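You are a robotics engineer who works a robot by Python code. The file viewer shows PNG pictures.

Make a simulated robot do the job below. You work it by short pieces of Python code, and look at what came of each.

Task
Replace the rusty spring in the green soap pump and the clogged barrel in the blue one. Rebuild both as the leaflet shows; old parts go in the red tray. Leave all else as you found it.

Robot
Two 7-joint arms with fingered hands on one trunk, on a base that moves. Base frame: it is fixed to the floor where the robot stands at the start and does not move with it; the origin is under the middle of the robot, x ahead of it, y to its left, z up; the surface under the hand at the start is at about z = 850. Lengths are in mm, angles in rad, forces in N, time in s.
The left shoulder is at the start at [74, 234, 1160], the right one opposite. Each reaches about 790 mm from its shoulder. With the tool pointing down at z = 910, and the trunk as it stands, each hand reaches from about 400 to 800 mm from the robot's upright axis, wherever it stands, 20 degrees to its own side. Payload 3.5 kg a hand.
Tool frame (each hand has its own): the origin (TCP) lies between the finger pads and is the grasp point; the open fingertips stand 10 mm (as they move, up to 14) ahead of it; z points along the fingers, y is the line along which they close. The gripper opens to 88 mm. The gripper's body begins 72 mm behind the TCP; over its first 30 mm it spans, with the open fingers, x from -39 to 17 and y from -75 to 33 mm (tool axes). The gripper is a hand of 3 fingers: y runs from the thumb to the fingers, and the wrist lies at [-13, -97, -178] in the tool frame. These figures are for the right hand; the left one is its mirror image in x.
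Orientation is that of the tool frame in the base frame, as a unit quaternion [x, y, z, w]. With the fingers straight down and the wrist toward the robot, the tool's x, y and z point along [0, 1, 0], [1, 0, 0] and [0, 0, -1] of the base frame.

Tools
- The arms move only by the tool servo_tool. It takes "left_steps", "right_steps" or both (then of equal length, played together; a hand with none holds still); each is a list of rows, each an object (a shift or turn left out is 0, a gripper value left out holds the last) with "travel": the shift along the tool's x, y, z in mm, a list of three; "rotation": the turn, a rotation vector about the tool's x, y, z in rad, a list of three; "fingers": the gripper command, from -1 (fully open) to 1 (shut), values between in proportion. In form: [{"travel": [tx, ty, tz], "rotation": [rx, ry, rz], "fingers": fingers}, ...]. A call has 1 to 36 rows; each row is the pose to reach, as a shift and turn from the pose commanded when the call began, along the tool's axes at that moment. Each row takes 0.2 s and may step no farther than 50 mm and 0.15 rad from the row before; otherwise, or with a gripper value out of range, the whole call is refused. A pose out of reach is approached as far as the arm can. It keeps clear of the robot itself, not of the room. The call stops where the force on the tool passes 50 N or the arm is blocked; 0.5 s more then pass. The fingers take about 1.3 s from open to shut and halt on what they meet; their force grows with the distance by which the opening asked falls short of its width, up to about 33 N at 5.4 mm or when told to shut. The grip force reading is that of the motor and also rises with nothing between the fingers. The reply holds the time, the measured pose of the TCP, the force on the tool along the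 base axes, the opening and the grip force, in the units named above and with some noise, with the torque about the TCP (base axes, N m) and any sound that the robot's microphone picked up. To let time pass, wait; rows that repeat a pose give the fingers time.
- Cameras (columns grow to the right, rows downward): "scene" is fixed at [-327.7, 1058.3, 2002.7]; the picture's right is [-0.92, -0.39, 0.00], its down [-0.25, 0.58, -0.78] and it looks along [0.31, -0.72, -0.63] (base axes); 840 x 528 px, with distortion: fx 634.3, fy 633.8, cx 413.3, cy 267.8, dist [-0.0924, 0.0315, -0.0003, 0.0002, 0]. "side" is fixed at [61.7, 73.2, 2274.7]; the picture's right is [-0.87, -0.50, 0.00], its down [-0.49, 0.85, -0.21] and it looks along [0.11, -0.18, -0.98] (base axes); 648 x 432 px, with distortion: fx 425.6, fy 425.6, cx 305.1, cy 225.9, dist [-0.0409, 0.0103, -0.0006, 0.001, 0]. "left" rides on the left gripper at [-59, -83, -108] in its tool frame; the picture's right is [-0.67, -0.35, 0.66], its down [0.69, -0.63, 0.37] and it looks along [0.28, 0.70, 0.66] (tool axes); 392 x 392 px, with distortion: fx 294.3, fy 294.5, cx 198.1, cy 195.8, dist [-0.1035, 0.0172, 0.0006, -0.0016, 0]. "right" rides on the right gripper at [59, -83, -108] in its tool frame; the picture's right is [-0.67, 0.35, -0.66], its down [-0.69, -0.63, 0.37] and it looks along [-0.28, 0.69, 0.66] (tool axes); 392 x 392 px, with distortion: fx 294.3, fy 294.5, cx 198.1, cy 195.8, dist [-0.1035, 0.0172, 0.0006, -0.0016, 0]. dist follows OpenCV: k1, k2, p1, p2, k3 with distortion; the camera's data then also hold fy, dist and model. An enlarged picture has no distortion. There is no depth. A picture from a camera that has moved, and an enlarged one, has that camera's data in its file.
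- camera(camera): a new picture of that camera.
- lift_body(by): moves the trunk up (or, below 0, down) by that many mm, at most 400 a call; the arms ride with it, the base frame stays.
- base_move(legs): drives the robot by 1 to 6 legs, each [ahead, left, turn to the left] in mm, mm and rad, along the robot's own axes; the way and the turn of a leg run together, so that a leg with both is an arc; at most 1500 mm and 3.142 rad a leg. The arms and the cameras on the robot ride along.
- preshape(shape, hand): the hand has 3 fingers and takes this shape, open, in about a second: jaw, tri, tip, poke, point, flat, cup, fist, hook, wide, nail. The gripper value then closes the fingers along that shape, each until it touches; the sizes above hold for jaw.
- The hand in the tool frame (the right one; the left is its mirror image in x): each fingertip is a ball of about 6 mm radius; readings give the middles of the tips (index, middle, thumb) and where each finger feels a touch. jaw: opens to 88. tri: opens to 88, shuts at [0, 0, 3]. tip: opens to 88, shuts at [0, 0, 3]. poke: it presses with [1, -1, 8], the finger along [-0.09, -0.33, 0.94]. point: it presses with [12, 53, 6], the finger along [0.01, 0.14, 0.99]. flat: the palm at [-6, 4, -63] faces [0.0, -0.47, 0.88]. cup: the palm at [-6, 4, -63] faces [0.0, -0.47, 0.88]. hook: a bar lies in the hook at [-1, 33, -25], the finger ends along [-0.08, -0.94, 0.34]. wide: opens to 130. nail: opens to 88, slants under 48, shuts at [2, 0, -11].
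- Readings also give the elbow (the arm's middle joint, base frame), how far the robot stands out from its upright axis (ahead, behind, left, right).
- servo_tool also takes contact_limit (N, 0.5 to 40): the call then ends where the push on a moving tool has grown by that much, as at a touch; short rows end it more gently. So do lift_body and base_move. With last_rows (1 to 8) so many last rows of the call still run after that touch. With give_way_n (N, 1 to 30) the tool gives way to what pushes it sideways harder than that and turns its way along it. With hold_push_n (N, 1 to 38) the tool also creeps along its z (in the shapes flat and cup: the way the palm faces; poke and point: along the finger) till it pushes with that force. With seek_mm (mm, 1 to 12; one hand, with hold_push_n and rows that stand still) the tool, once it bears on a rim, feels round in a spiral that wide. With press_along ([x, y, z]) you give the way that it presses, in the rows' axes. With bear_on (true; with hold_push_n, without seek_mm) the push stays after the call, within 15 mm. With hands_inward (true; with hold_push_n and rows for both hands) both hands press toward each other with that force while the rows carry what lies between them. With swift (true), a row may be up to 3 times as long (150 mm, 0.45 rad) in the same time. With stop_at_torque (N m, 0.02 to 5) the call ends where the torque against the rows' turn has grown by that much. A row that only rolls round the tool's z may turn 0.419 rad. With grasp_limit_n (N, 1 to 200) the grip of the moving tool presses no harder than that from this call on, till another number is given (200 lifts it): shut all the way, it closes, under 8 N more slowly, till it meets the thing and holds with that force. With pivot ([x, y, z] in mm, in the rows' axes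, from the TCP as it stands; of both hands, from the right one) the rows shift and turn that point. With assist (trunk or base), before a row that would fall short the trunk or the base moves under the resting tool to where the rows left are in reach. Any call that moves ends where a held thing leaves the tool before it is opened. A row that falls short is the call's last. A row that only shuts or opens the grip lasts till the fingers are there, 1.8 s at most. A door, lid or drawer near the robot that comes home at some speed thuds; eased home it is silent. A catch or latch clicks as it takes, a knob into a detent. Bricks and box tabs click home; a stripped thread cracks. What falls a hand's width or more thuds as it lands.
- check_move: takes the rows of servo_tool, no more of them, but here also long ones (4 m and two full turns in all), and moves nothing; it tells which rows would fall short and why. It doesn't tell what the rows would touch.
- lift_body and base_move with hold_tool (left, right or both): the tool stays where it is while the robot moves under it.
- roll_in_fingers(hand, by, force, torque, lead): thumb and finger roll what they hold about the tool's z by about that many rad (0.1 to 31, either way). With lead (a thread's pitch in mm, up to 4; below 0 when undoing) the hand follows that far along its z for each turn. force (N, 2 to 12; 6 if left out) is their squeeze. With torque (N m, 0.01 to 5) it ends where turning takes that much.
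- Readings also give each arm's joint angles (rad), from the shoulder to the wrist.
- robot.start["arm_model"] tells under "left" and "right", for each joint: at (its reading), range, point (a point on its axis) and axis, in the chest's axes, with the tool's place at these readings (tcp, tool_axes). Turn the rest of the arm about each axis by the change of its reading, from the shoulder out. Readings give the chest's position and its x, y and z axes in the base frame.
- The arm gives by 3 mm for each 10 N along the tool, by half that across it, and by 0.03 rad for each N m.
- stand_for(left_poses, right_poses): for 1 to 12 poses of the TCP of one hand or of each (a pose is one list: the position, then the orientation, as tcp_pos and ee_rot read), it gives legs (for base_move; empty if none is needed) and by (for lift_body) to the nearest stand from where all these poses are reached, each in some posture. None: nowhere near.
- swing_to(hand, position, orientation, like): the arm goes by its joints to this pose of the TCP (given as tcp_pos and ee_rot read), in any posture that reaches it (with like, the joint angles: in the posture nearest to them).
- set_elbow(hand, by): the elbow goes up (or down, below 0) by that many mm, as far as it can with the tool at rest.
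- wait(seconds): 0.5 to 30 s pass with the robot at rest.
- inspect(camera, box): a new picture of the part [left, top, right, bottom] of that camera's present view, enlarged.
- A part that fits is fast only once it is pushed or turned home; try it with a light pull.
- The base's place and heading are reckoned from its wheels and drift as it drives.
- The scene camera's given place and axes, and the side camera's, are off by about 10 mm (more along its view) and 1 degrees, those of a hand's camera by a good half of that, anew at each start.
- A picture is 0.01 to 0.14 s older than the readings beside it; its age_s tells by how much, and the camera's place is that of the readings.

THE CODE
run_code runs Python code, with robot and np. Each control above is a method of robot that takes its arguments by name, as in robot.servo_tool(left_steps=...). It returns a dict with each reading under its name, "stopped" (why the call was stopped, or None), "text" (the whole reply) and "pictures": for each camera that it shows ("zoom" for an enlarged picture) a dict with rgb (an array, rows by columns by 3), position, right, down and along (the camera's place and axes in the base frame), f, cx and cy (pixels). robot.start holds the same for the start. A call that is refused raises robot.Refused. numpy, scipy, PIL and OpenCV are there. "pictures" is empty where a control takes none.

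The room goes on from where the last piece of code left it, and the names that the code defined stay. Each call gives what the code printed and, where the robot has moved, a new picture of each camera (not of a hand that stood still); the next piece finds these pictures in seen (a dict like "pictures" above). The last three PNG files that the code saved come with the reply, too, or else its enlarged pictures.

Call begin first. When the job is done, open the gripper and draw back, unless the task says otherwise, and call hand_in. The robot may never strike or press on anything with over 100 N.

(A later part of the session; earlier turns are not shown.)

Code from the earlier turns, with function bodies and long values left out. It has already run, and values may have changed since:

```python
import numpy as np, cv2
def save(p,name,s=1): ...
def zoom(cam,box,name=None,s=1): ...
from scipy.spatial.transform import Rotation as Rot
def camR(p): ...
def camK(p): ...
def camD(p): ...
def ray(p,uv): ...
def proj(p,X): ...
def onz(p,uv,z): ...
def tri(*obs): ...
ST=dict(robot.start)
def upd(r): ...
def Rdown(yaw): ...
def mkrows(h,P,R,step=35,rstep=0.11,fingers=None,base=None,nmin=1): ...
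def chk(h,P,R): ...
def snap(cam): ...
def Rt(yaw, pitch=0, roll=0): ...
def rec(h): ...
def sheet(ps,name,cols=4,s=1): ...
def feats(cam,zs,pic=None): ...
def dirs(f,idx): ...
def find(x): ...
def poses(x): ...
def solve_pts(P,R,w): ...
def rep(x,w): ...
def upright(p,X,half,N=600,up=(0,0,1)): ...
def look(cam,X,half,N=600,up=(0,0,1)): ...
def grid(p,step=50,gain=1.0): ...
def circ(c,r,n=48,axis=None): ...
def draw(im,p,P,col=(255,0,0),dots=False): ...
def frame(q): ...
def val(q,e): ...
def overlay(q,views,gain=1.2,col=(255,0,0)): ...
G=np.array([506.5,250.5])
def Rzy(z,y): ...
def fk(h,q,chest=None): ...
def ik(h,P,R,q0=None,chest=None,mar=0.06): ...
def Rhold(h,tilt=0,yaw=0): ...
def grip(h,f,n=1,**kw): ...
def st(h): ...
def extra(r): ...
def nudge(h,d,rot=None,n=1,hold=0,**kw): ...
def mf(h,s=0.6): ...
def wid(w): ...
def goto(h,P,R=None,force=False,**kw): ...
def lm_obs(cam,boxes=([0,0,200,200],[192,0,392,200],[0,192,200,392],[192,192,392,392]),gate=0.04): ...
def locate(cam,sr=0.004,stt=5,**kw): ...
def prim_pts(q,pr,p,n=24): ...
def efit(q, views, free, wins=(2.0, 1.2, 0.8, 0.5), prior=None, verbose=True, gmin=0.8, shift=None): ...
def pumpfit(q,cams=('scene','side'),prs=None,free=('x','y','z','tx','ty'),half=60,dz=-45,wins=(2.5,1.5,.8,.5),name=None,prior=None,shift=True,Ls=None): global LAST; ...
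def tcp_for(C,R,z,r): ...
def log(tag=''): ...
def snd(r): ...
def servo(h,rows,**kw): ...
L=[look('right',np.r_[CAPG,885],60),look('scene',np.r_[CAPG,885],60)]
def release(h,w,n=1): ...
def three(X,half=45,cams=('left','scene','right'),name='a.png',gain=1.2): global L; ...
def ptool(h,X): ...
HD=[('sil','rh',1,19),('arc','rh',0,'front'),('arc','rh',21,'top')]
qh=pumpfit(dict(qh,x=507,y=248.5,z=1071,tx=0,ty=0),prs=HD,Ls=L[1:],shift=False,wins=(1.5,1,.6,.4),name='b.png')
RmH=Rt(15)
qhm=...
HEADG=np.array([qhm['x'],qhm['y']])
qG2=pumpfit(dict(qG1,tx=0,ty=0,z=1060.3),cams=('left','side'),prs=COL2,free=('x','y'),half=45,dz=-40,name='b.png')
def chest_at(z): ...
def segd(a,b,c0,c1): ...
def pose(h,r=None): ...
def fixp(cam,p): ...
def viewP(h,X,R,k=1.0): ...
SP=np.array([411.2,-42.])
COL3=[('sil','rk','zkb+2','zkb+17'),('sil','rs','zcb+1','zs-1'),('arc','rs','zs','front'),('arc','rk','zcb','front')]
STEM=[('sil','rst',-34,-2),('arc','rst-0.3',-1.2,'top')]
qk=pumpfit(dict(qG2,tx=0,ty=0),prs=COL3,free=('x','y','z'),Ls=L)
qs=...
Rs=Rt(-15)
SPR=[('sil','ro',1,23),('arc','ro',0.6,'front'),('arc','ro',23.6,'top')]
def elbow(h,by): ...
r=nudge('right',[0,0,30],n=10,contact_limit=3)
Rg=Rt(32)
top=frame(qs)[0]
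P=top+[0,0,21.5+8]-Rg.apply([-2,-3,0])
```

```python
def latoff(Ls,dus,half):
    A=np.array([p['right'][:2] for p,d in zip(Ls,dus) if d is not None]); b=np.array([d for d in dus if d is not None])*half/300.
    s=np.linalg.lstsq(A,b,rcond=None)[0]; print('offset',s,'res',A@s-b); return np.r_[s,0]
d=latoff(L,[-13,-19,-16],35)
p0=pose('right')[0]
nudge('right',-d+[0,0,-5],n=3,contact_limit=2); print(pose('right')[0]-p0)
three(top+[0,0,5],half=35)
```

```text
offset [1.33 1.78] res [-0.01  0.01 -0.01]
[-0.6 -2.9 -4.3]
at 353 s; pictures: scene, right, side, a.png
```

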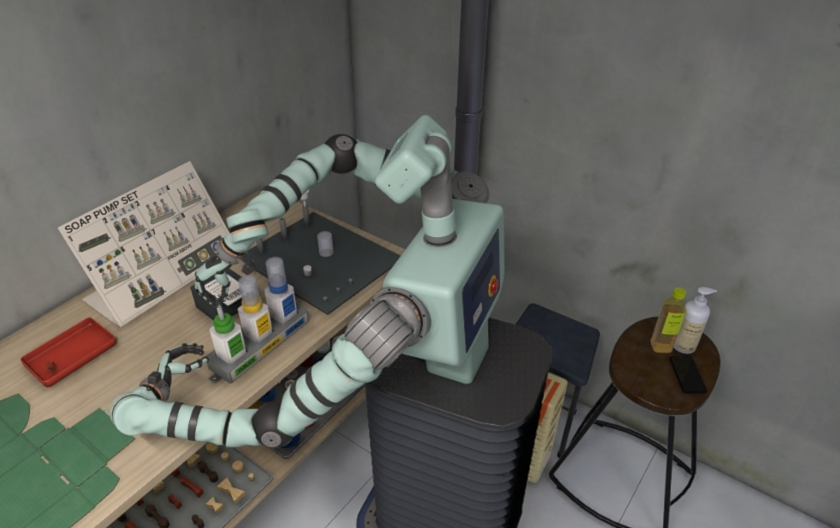

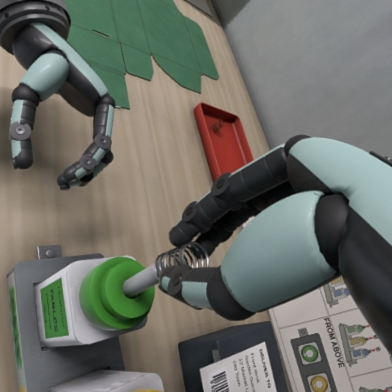

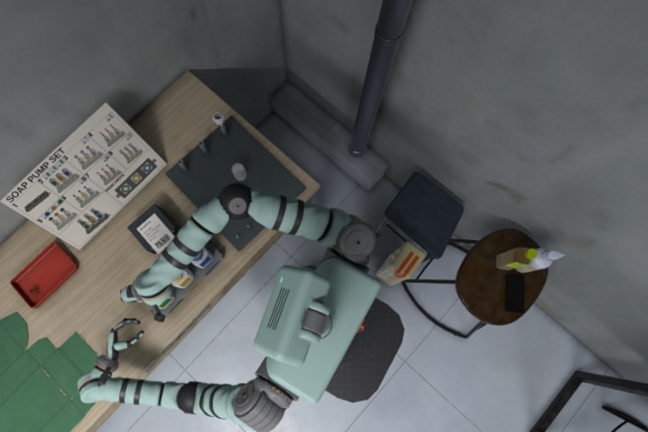

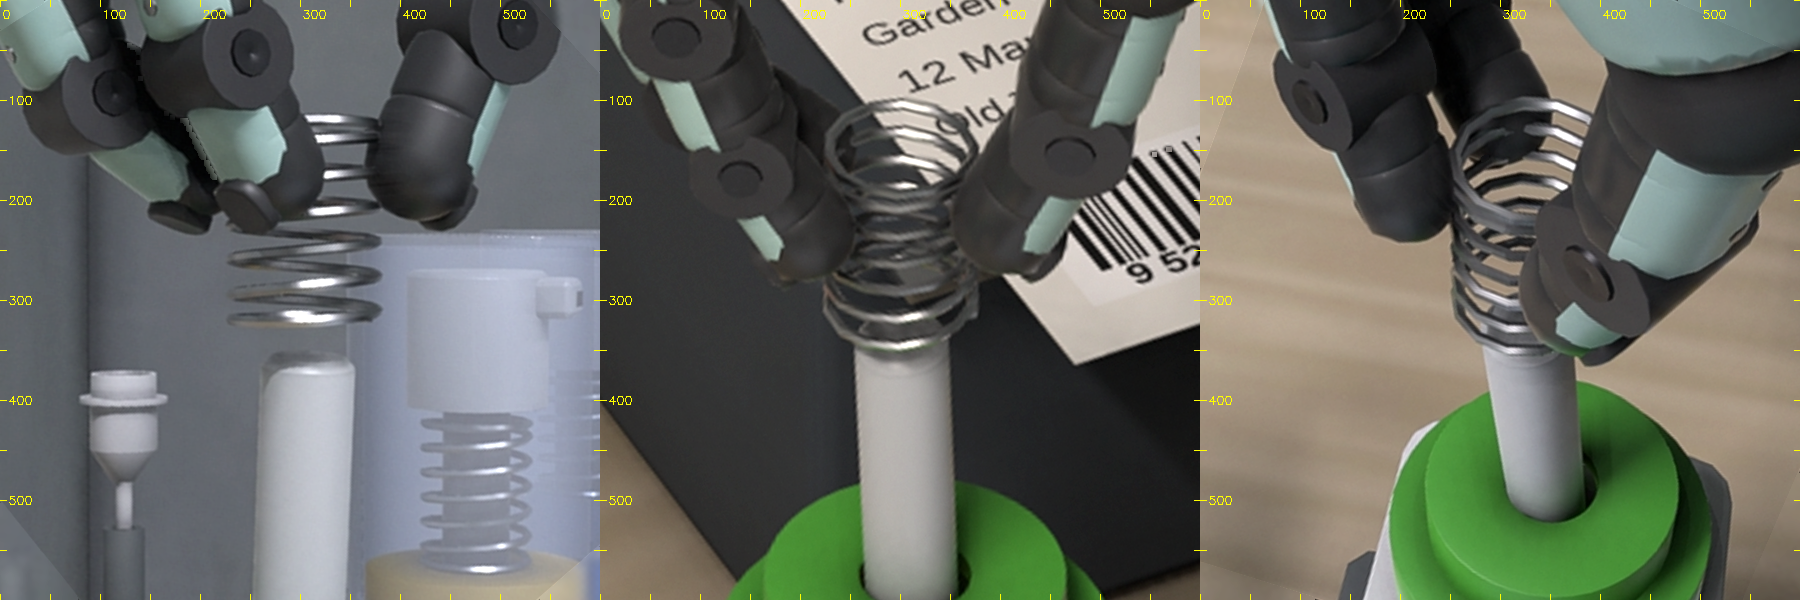

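```python
p0=pose('right')[0]
r=nudge('right',[0.2,-0.3,-11],n=8,contact_limit=2); log(); 
three(top+[0,0,-5],half=35,name='b.png')
if not r['stopped']:
    tgt=p0+np.r_[qk['x']-top[0],qk['y']-top[1],0]; tgt[2]=p0[2]-38
    r=goto('right',tgt,Rg,step=2,contact_limit=2); log()
three(np.r_[G,1025],half=35)
```

```text
R [ 507.2  254.9 1059.5] [0.08 0.22 0.37] 11.1 | L [491.4 349.7 985. ] [-0.25  0.19 -0.18] 20.2
 R [ 507.3  252.  1035.1] [ 0.51  0.21 -0.08] 11.1 | L [491.4 349.8 985. ] [ 0.03  0.42 -0.39] 20.2
at 359 s; pictures: scene, right, side, b.png, a.png
```

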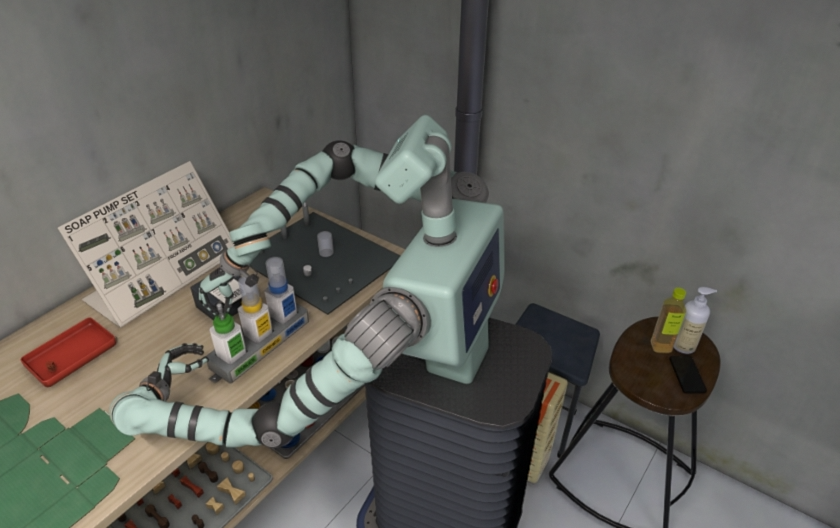

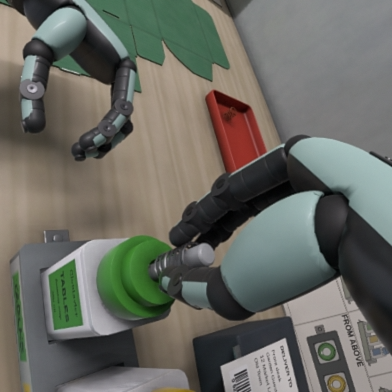

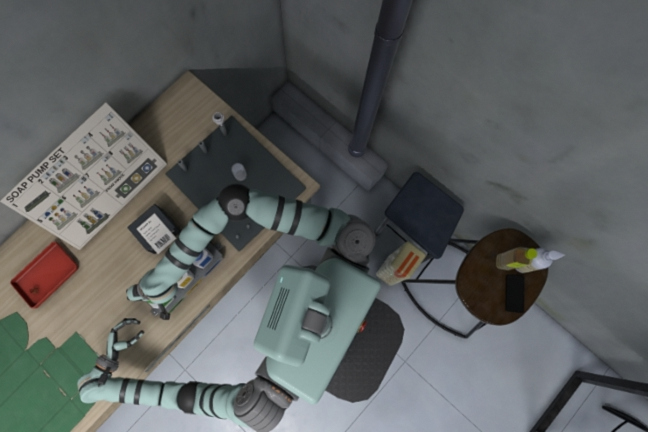

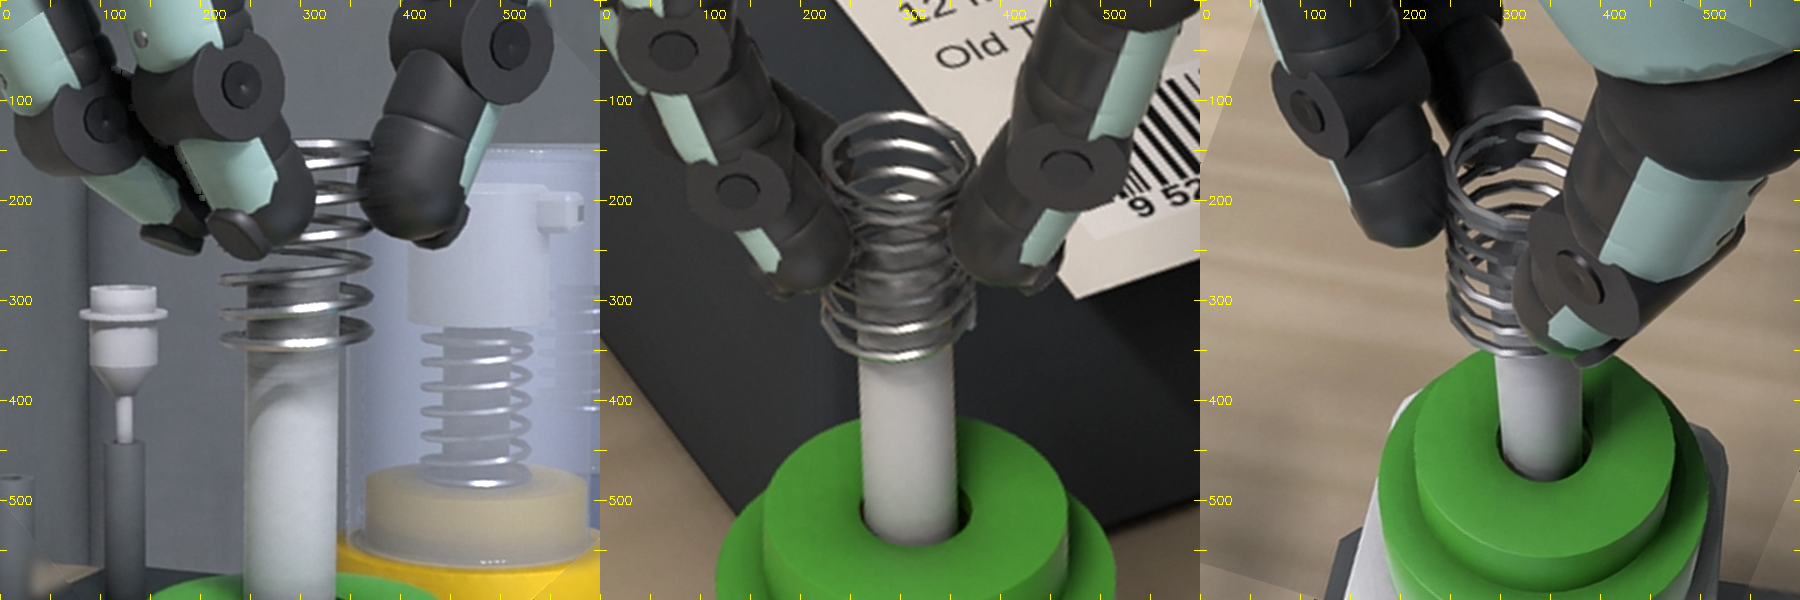

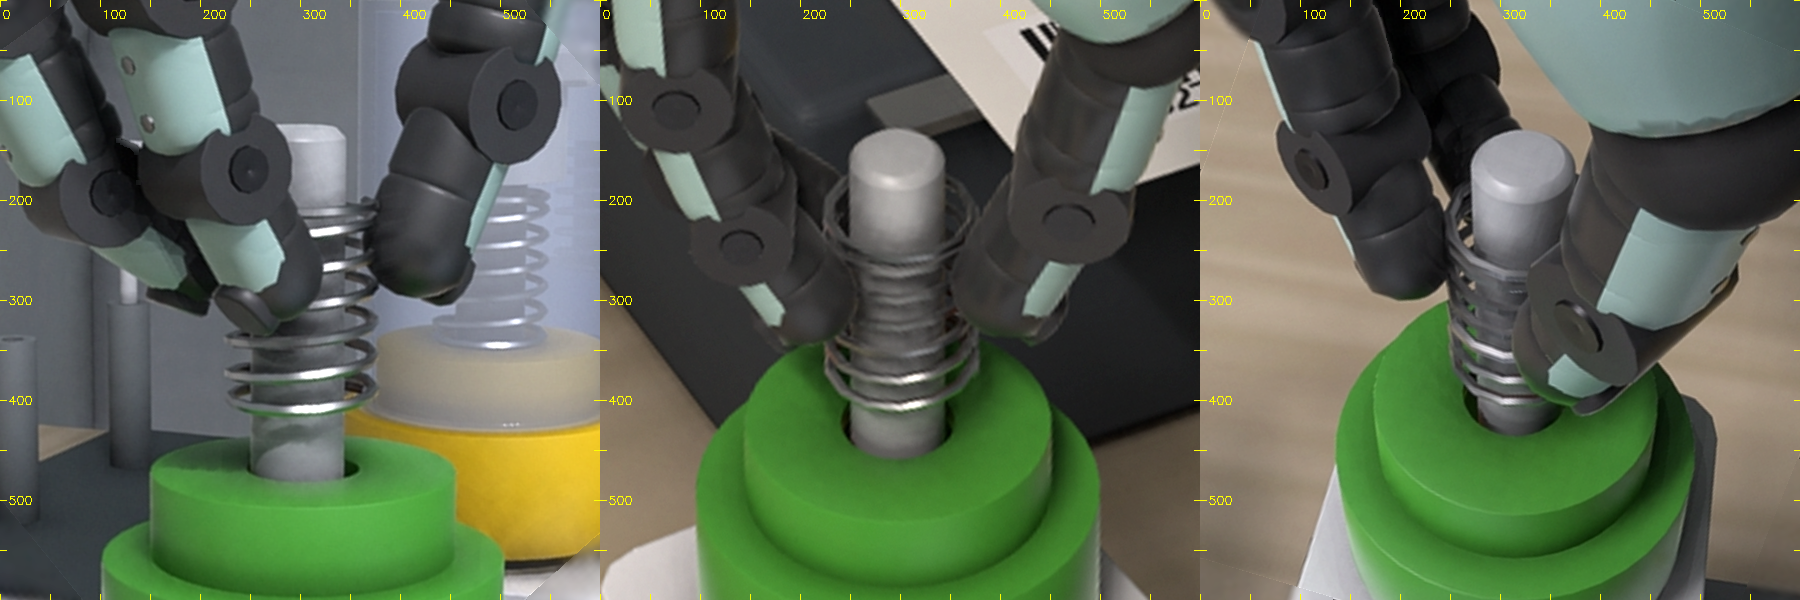

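```python
r=nudge('right',[0,0,-9],n=9,contact_limit=1.5); log()
grip('right',wid(42)); 
nudge('right',[0,0,55],n=6,contact_limit=2)
three(np.r_[G,1025],half=35,name='b.png')
goto('right',np.r_[500,240,1135],Rg)
goto('right',np.r_[490,60,1135],Rt(25))
goto('right',np.r_[HEADG,1080],RmH)
goto('right',np.r_[HEADG,915],RmH,step=25,contact_limit=4); grip('right',wid(46)); print(ST['right_joint angles'])
qhm=pumpfit(qhm,cams=('scene','right'),prs=HD,free=('x','y'),dz=10,half=35,wins=(2.5,1.5,.8,.5),name='a.png')
```

```text
> stopped in row 9 (right hand): the force on the tool changed by as much as was asked; the commanded pose now lies on the row's line, as far along as the tool got
 R [ 508.3  250.7 1027.2] [-0.17  0.24  1.52] 11.2 | L [491.4 349.7 985. ] [-0.36 -0.05 -0.01] 20.2
goto err right [ 3.6 -1.1 -0.3] [0.15 0.45 0.32]
goto err right [-2.4   1.31  2.2 ] [-0.14 -0.18 -0.14]
goto err right [-0.6  -0.39 -3.3 ] [-0.14 -0.18 -0.14]
[1.578, 1.189, -1.808, 1.993, -2.592, 0.852, -2.023]
{'x': 516.96, 'y': -125.92} med 0.06 inl 0.83 shifts [-0.09 -0.38 -0.04 -0.95]
at 379 s; pictures: scene, right, side, b.png, a.png
```

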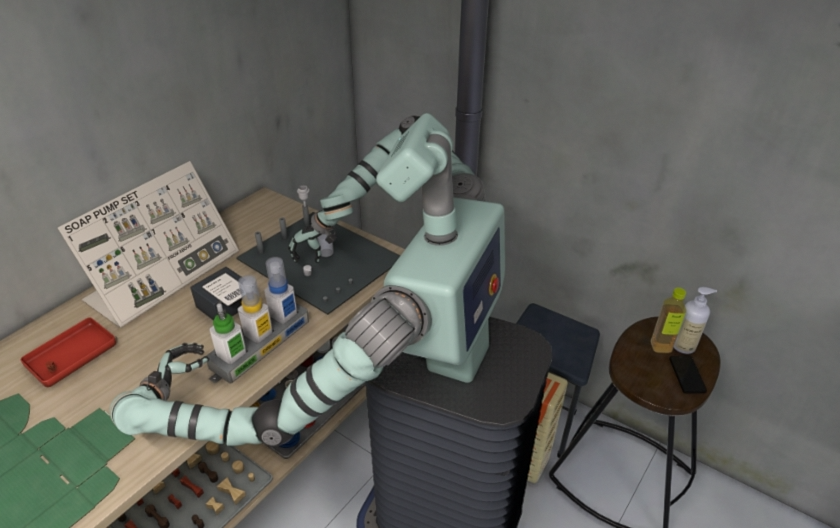

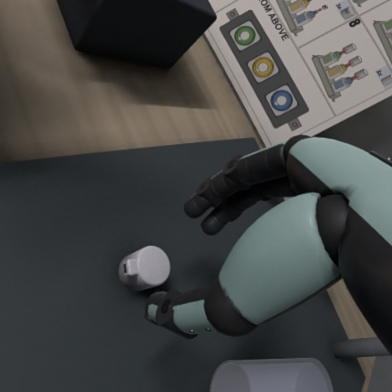

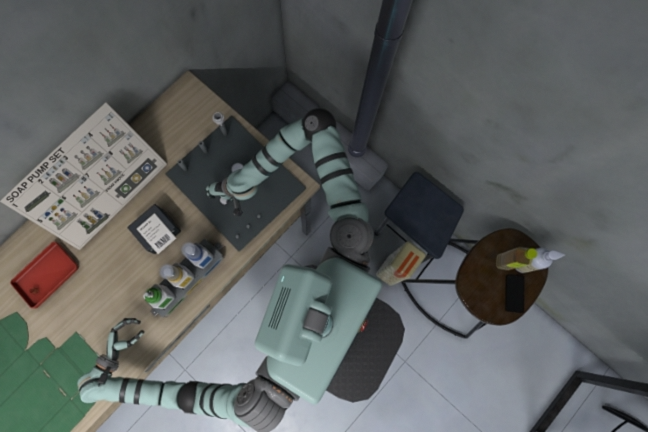

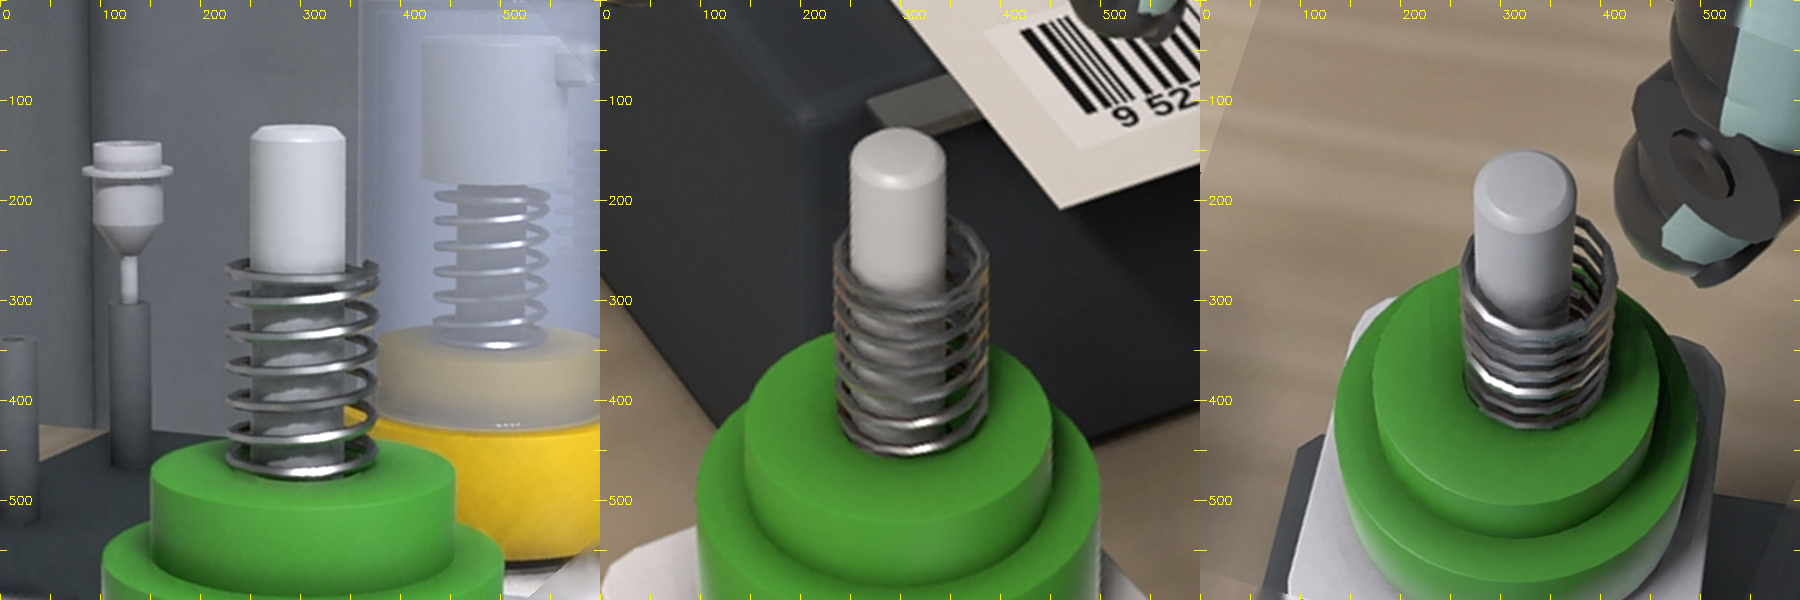

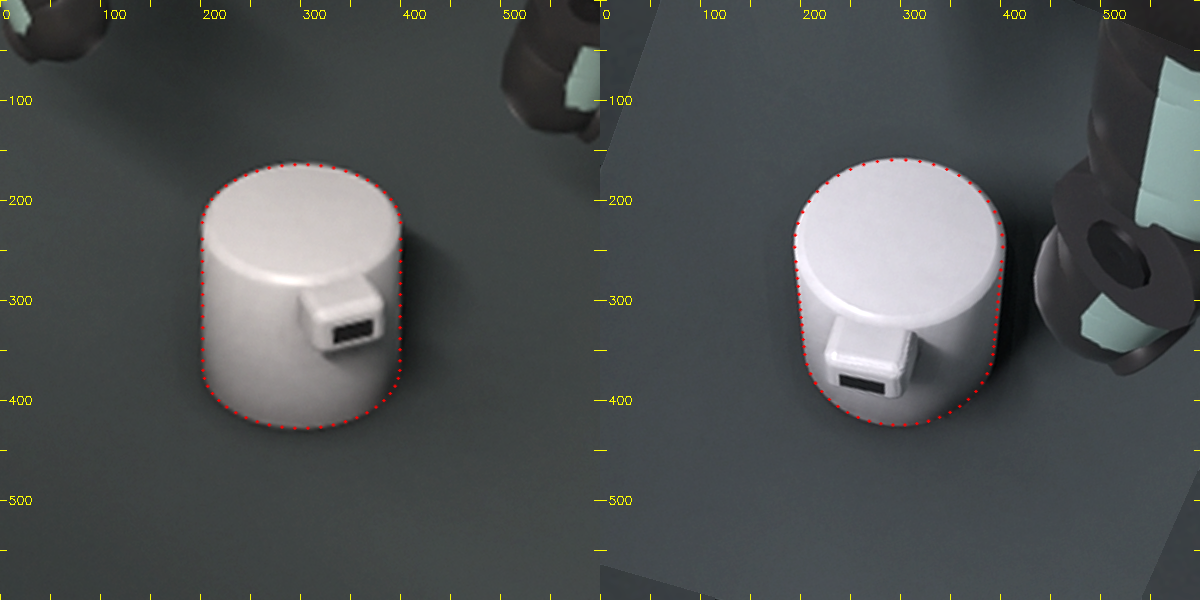

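```python
def nozdir(q,*obs):
    X,e=tri(*obs); c,a=frame(q); d=X-c; d-=a*(d@a); an=np.degrees(np.arctan2(d[1],d[0]))%360; print('nozzle',X,e,'r',np.linalg.norm(d),'angle',an); return an
an=nozdir(qhm,(LAST[0],(353,331)),(LAST[1],(262,384)))
yw=an+51-180; print('yaw',yw); Rp=Rt(yw)
P=np.r_[qhm['x'],qhm['y'],872.5]-Rp.apply([-2.5,-2,0])
goto('right',P+[0,0,22],Rp,step=10,contact_limit=4)
goto('right',P,Rp,step=8,contact_limit=3,fix=2); st('right')
r=grip('right',1,grasp_limit_n=5); st('right'); 
r=grip('right',1,grasp_limit_n=10); st('right'); log()
nudge('right',[0,0,30],n=6,contact_limit=3)
goto('right',np.r_[510,-110,1125],Rp)
goto('right',np.r_[490,80,1140],Rt(28))
Rg=Rt(38.3)
qs=pumpfit(dict(qs,x=507.3,y=251,z=1047.2,tx=0,ty=0),cams=('left','scene'),prs=[('sil','rst',-14,-2),('arc','rst-0.3',-1.2,'top')],half=35,dz=-5,free=('x','y','z'),wins=(2,1.2,.6,.4))
top=frame(qs)[0]
P=top+[0,0,14+7]-Rg.apply([-2.5,-2,0])
goto('right',P+[0,0,50],Rg); goto('right',P,Rg,step=12,contact_limit=3,fix=1); st('right'); print(ST['right_joint angles'])
three(top+[0,0,5],half=35)
```

```text
nozzle [ 503.05 -116.76  875.91] [0. 0.] r 16.657084375488303 angle 146.65236965354788
yaw 17.65236965354788
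right p [ 517.3 -123.1  872.5] F [-0.2, 0.2, -0.2] T [0.0, 0.03, 0.01] w 44.7 gf 0.0 tips [[7.8, 29.1, 4.3], [-5.9, 29.1, 4.3], [0.1, -29.4, 2.6]]
right p [ 517.2 -123.   872.5] F [0.1, -0.4, -0.1] T [0.04, 0.0, 0.05] w 11.5 gf 3.3 tips [[8.3, 8.0, 4.2], [-6.7, 11.1, 4.1], [0.0, -19.1, 2.6]]
right p [ 517.2 -122.9  872.5] F [-0.3, 0.7, 0.4] T [-0.01, 0.03, -0.01] w 11.6 gf 8.2 tips [[6.7, 7.9, 3.4], [-6.7, 11.1, 4.1], [0.9, -17.4, 2.6]]
 R [ 517.2 -123.   872.5] [-0.03 -0.26  0.11] 10.9 | L [493.3 349.  985.4] [ 0.24  0.13 -0.06] 20.2
{'x': 508.23, 'y': 249.28, 'z': 1046.15} med 0.023 inl 0.89 shifts [-0.49 -0.51  0.03  0.05]
right p [ 506.7  253.4 1067.9] F [-0.7, 0.6, -0.7] T [0.0, -0.04, 0.03] w 10.9 gf 10.0 tips [[7.6, 6.4, 2.9], [-8.1, 12.0, 3.8], [-1.2, -15.9, 2.1]]
[2.063, 0.276, -1.613, 1.295, -1.897, 1.026, -2.499]
at 396 s; pictures: scene, right, side, a.png
```

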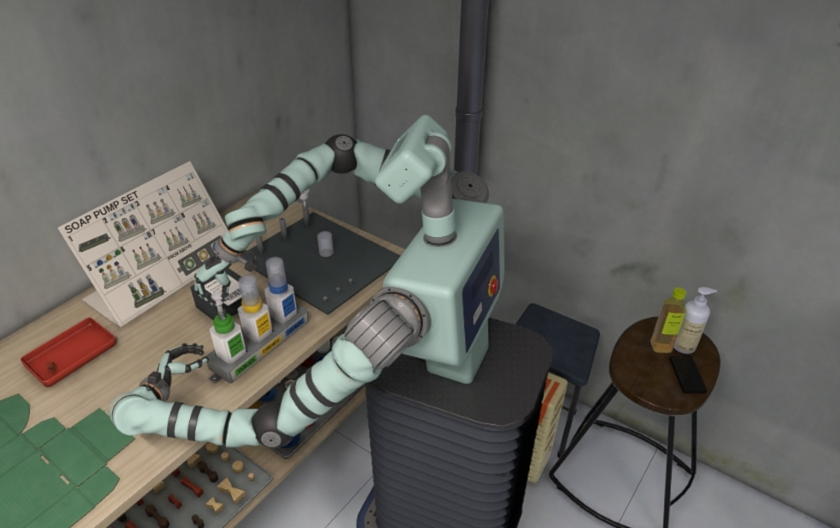

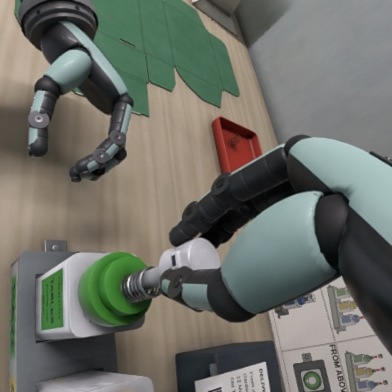

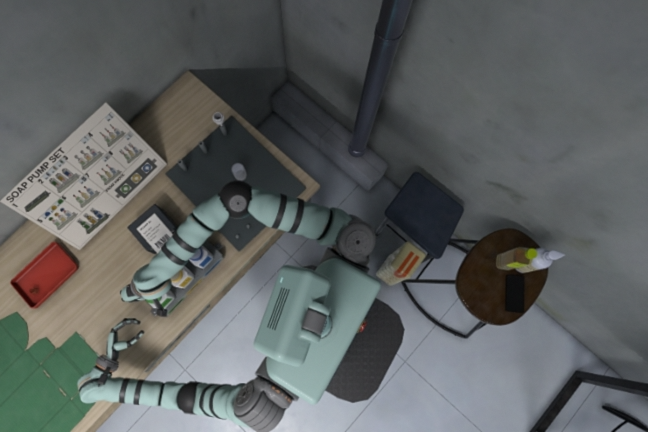

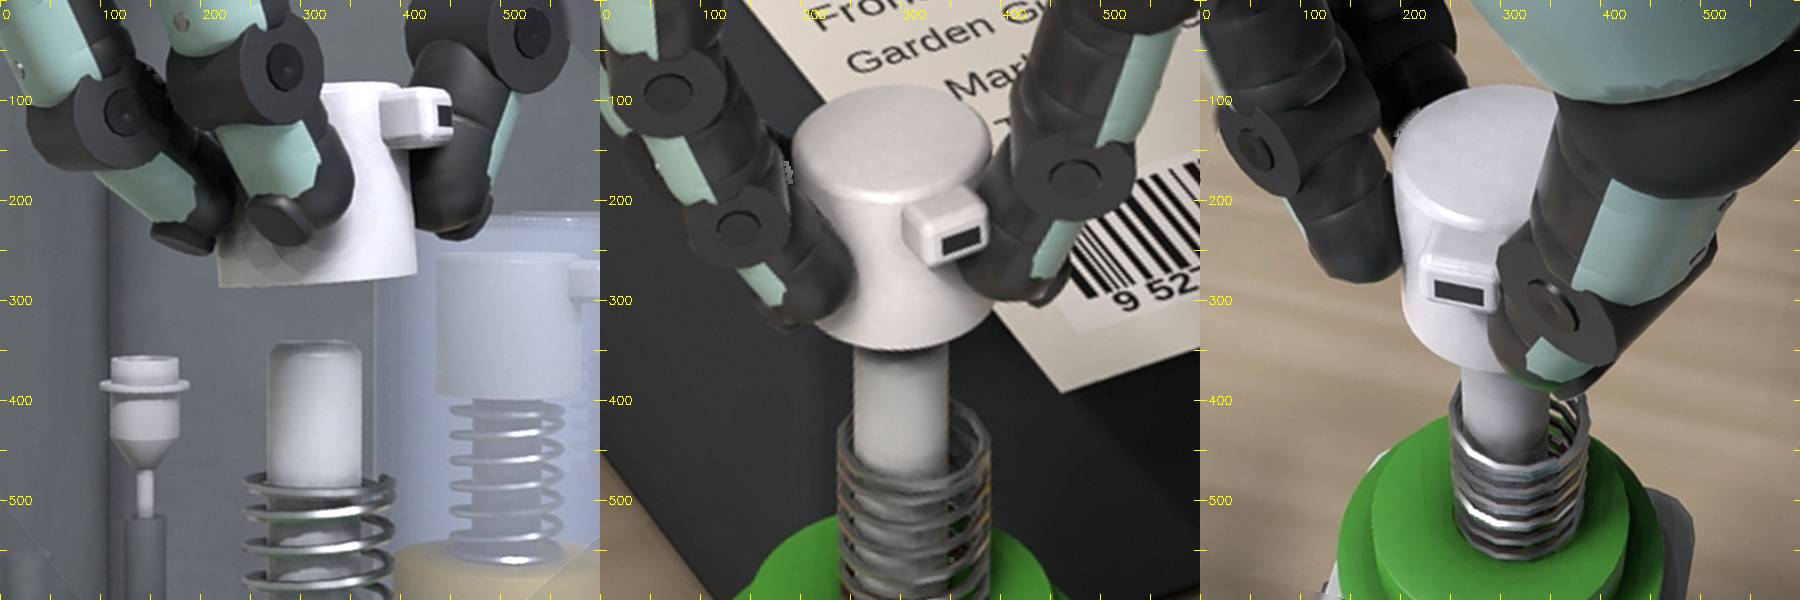

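```python
STOP=[('sil','rst',-14,-2),('arc','rst-0.3',-1.2,'top')]
STS={'left':STOP,'scene':STOP[:1],'right':[('sil','rst',-14,-7)]}
qs=pumpfit(qs,prs=STS,free=('x','y'),Ls=L,wins=(1.5,1,.6,.4))
HDV={'left':[('silR','rh',1,14),('silL','rh',0.5,3.5),('arc','rh',0,'front')],'scene':[('arc','rh',0,'front'),('arc','rh-0.3',21,'top'),('silL','rh',16,20),('silR','rh',16,20)],'right':[('silL','rh',1,19),('arc','rh',0,(-80,-10)),('arc','rh-0.3',21,(160,270))]}
qh=pumpfit(dict(qh,x=508,y=250,z=1053,tx=60,ty=0),prs=HDV,Ls=L,shift=False,wins=(1.5,1,.6,.4),name='b.png',prior={'tx':100,'ty':100})
an=nozdir(qh,(L[1],(361,240)),(L[2],(259,292)),(L[0],(445,118)))
print(frame(qh)[0]-frame(qs)[0], ptool('right',frame(qh)[0]))
```

```text
{'x': 507.21, 'y': 249.94} med 0.033 inl 0.86 shifts [ 0.7   0.24 -0.12  0.01  1.33  0.12]
{'x': 506.82, 'y': 250.07, 'z': 1054.2, 'tx': 64.03, 'ty': 43.92} med 0.073 inl 0.74 shifts 
nozzle [ 492.07  254.58 1072.35] [0.29 0.18 0.38] r 16.316407352644067 angle 166.71730794013055
[-0.39  0.14  8.05] [-2.41 -2.89 13.72]
at 396 s; pictures: b.png
```

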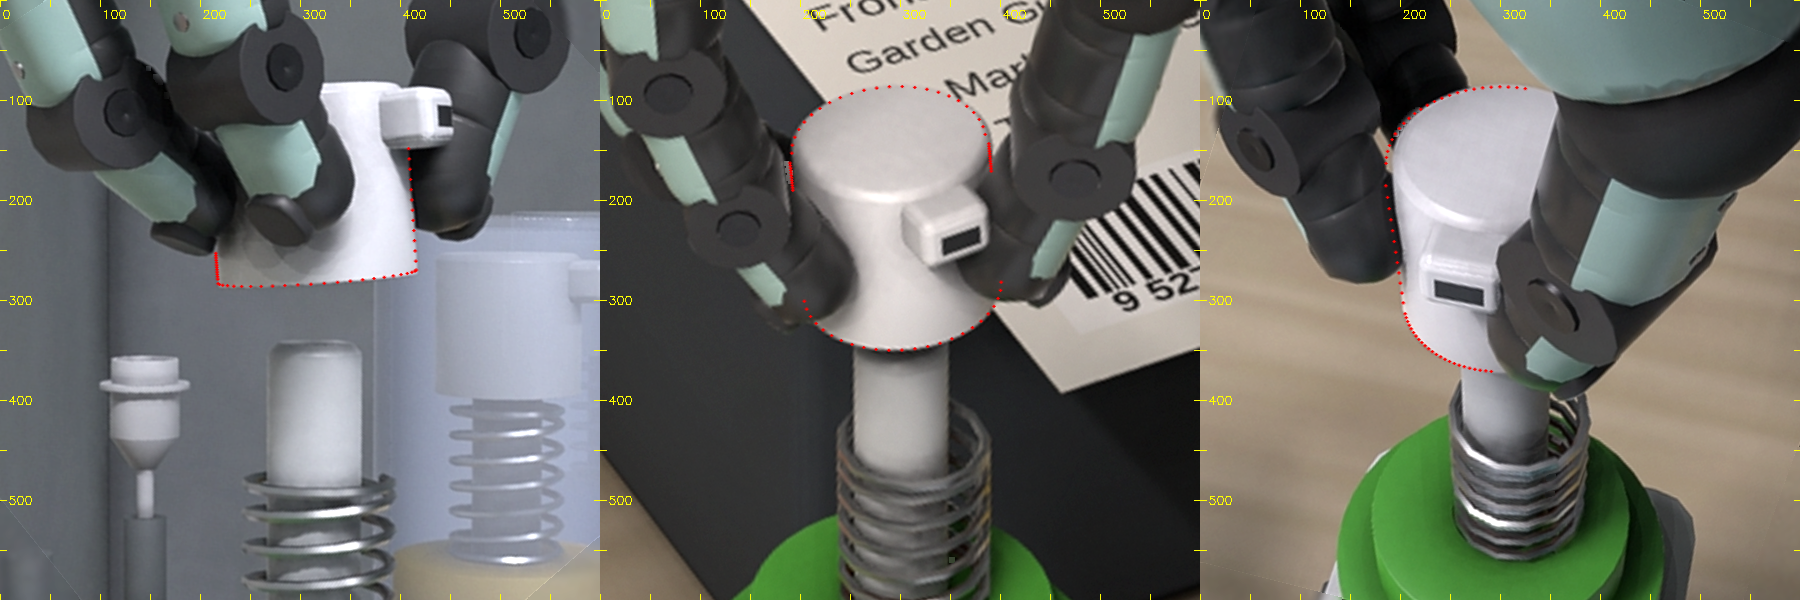

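```python
def align(h,q,target,axis=(0,0,1),spin=0,n=4,**kw):
    c,a=frame(q); rv=np.cross(a,axis); s=np.linalg.norm(rv); rv=rv/max(s,1e-9)*np.arcsin(s)
    Rc=Rot.from_rotvec(np.array(axis)*np.radians(spin))*Rot.from_rotvec(rv)
    p,R=pose(h); d=np.array(target)+Rc.apply(p-c)-p
    r=nudge(h,d,rot=Rc.as_rotvec(),n=n,**kw)
    p1,R1=pose(h); Rm=R1*R.inv(); c1=p1+Rm.apply(c-p); a1=Rm.apply(a)
    return dict(q,x=c1[0],y=c1[1],z=c1[2],tx=a1[0]/a1[2]*1e3,ty=a1[1]/a1[2]*1e3)
def carry(q,h,pose0):
    c,a=frame(q); p,R=pose0; p1,R1=pose(h); Rm=R1*R.inv(); c1=p1+Rm.apply(c-p); a1=Rm.apply(a)
    return dict(q,x=c1[0],y=c1[1],z=c1[2],tx=a1[0]/a1[2]*1e3,ty=a1[1]/a1[2]*1e3)
def headcheck(name='a.png'):
    global qs,qh,L
    L=[look(c,frame(qs)[0]+[0,0,5],35) for c in('left','scene','right')]
    qs=pumpfit(qs,prs=STS,free=('x','y'),Ls=L,wins=(1.5,1,.6,.4))
    qh=pumpfit(qh,prs=HDV,Ls=L,shift=False,wins=(1.5,1,.6,.4),name=name,prior={'tx':100,'ty':100})
    print('head-stem',frame(qh)[0]-frame(qs)[0])
qh=align('right',qh,frame(qs)[0]+[0,0,4],contact_limit=2)
STS={'left':STOP,'scene':[('sil','rst',-14,-5)],'right':[('sil','rst',-15,-11)]}
headcheck()
```

```text
{'x': 506.71, 'y': 250.53} med 0.035 inl 0.68 shifts [ 0.3  -0.89 -0.03  0.    0.27 -0.06]
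{'x': 506.76, 'y': 247.06, 'z': 1049.91, 'tx': -18.54, 'ty': 114.73} med 0.095 inl 0.61 shifts 
head-stem [ 0.05 -3.47  3.76]
at 397 s; pictures: scene, right, side, a.png
```

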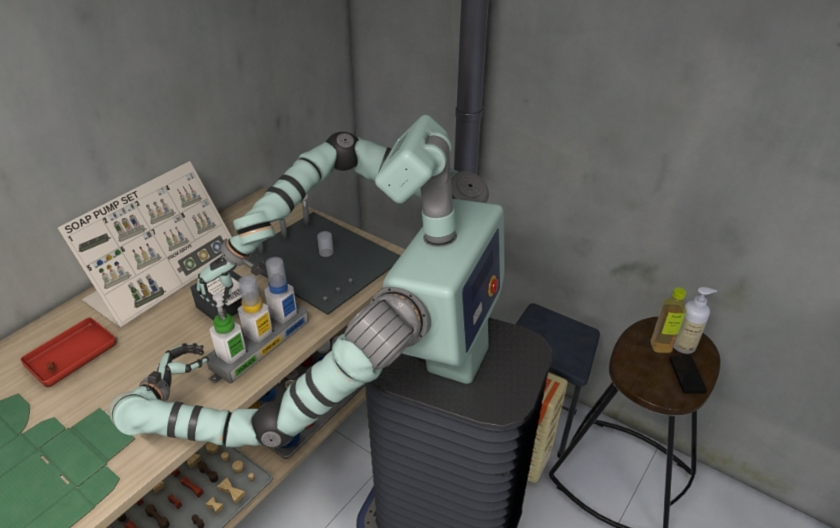

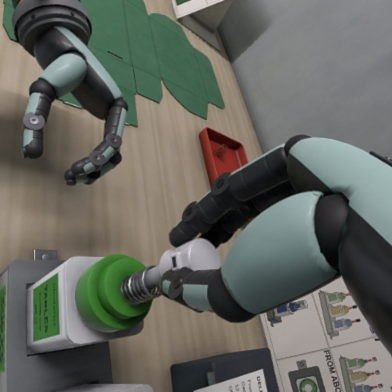

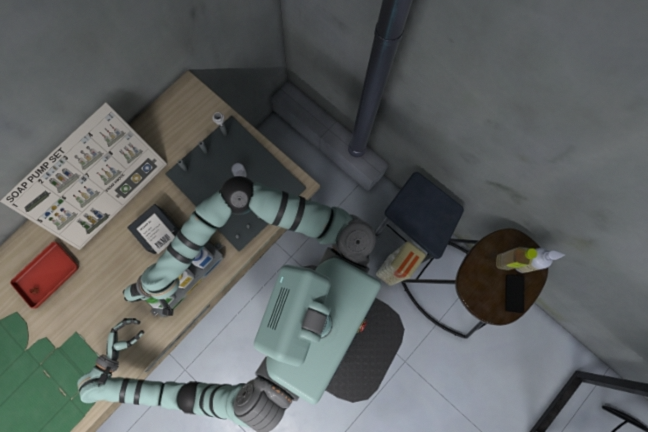

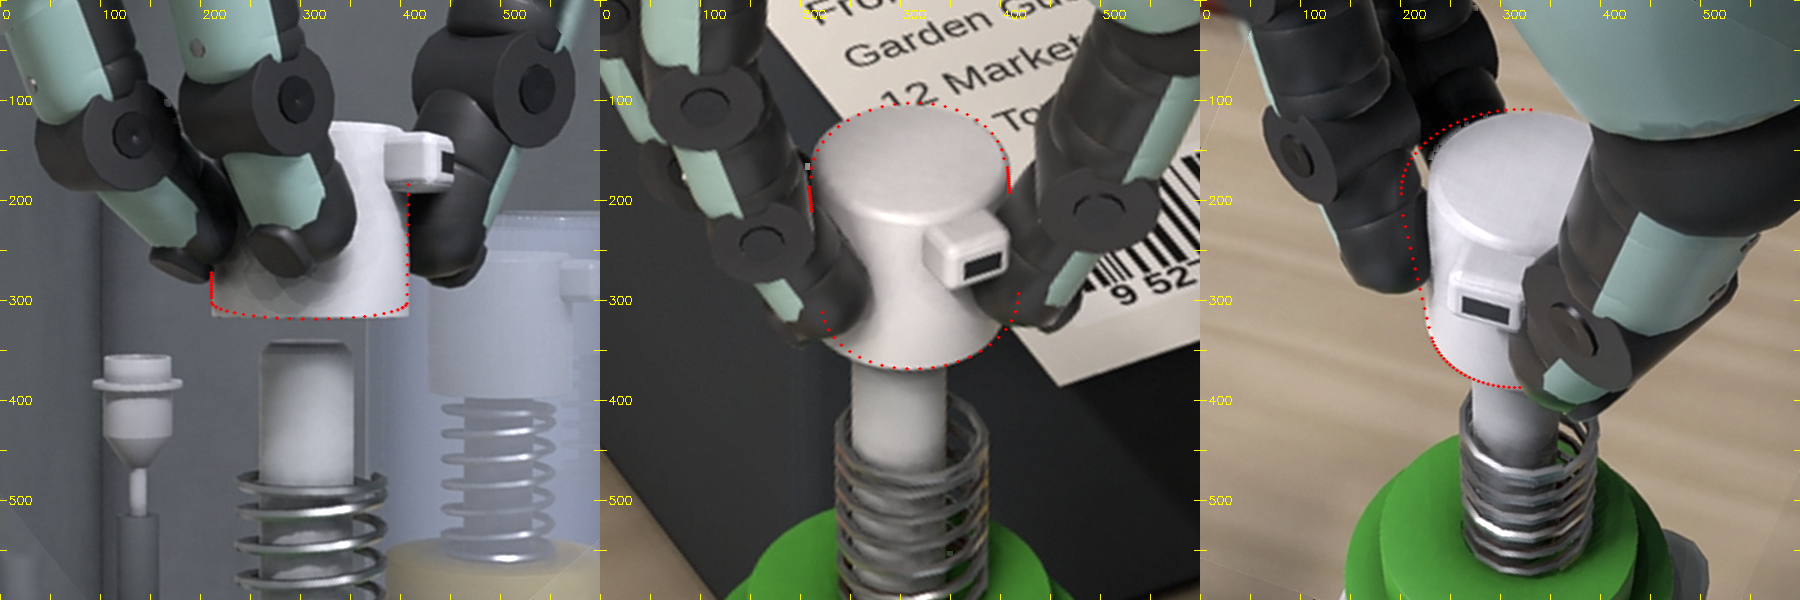

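```python
d=latoff(L,[3,12,12],35)
qh=pumpfit(dict(qh,x=qs['x']+d[0],y=qs['y']+d[1],z=1049.3,tx=0,ty=0),prs=HDV,Ls=L,shift=False,wins=(.6,.5,.4),name='a.png',prior={'tx':10,'ty':10})
print('head-stem',frame(qh)[0]-frame(qs)[0])
```

```text
offset [-0.26 -1.51] res [ 0.1  -0.14  0.08]
{'x': 506.48, 'y': 248.56, 'z': 1048.93, 'tx': 11.01, 'ty': 12.42} med 0.078 inl 0.46 shifts 
head-stem [-0.23 -1.97  2.79]
at 397 s; pictures: a.png
```

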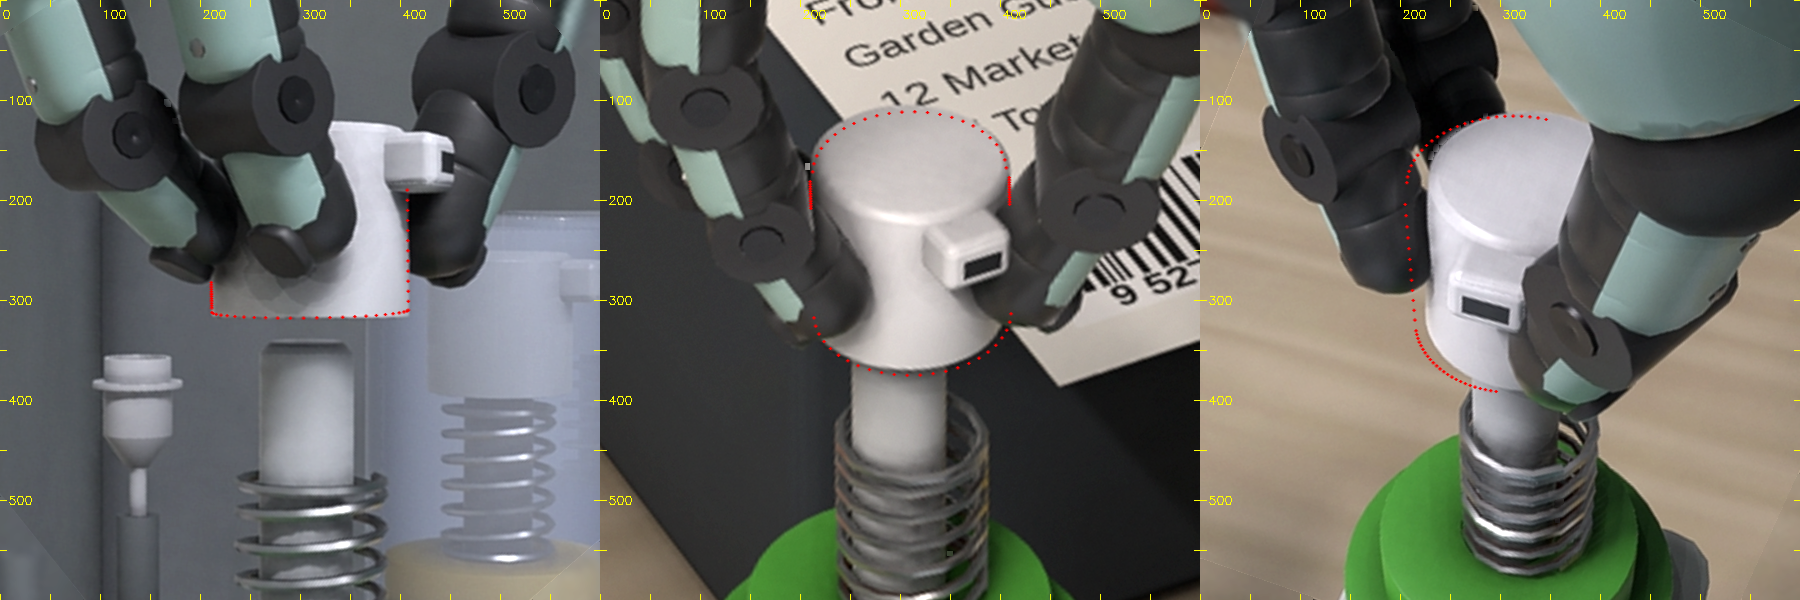

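```python
p0=pose('right')[0]; tgt=p0+[0.25,1.6,-1]
goto('right',tgt,fix=2,contact_limit=2); print(pose('right')[0]-tgt)
three(frame(qs)[0]+[0,0,5],half=35,name='b.png')
r=nudge('right',[0,0,-8],n=8,contact_limit=2.5); log()
three(frame(qs)[0]+[0,0,-3],half=35)
```

```text
[0.85 0.7  1.4 ]
 R [ 506.   255.1 1058.2] [-0.36 -0.29  1.03] 10.9 | L [492.6 350.  985.3] [-0.1   0.37 -0.14] 20.2
at 401 s; pictures: scene, right, side, b.png, a.png
```

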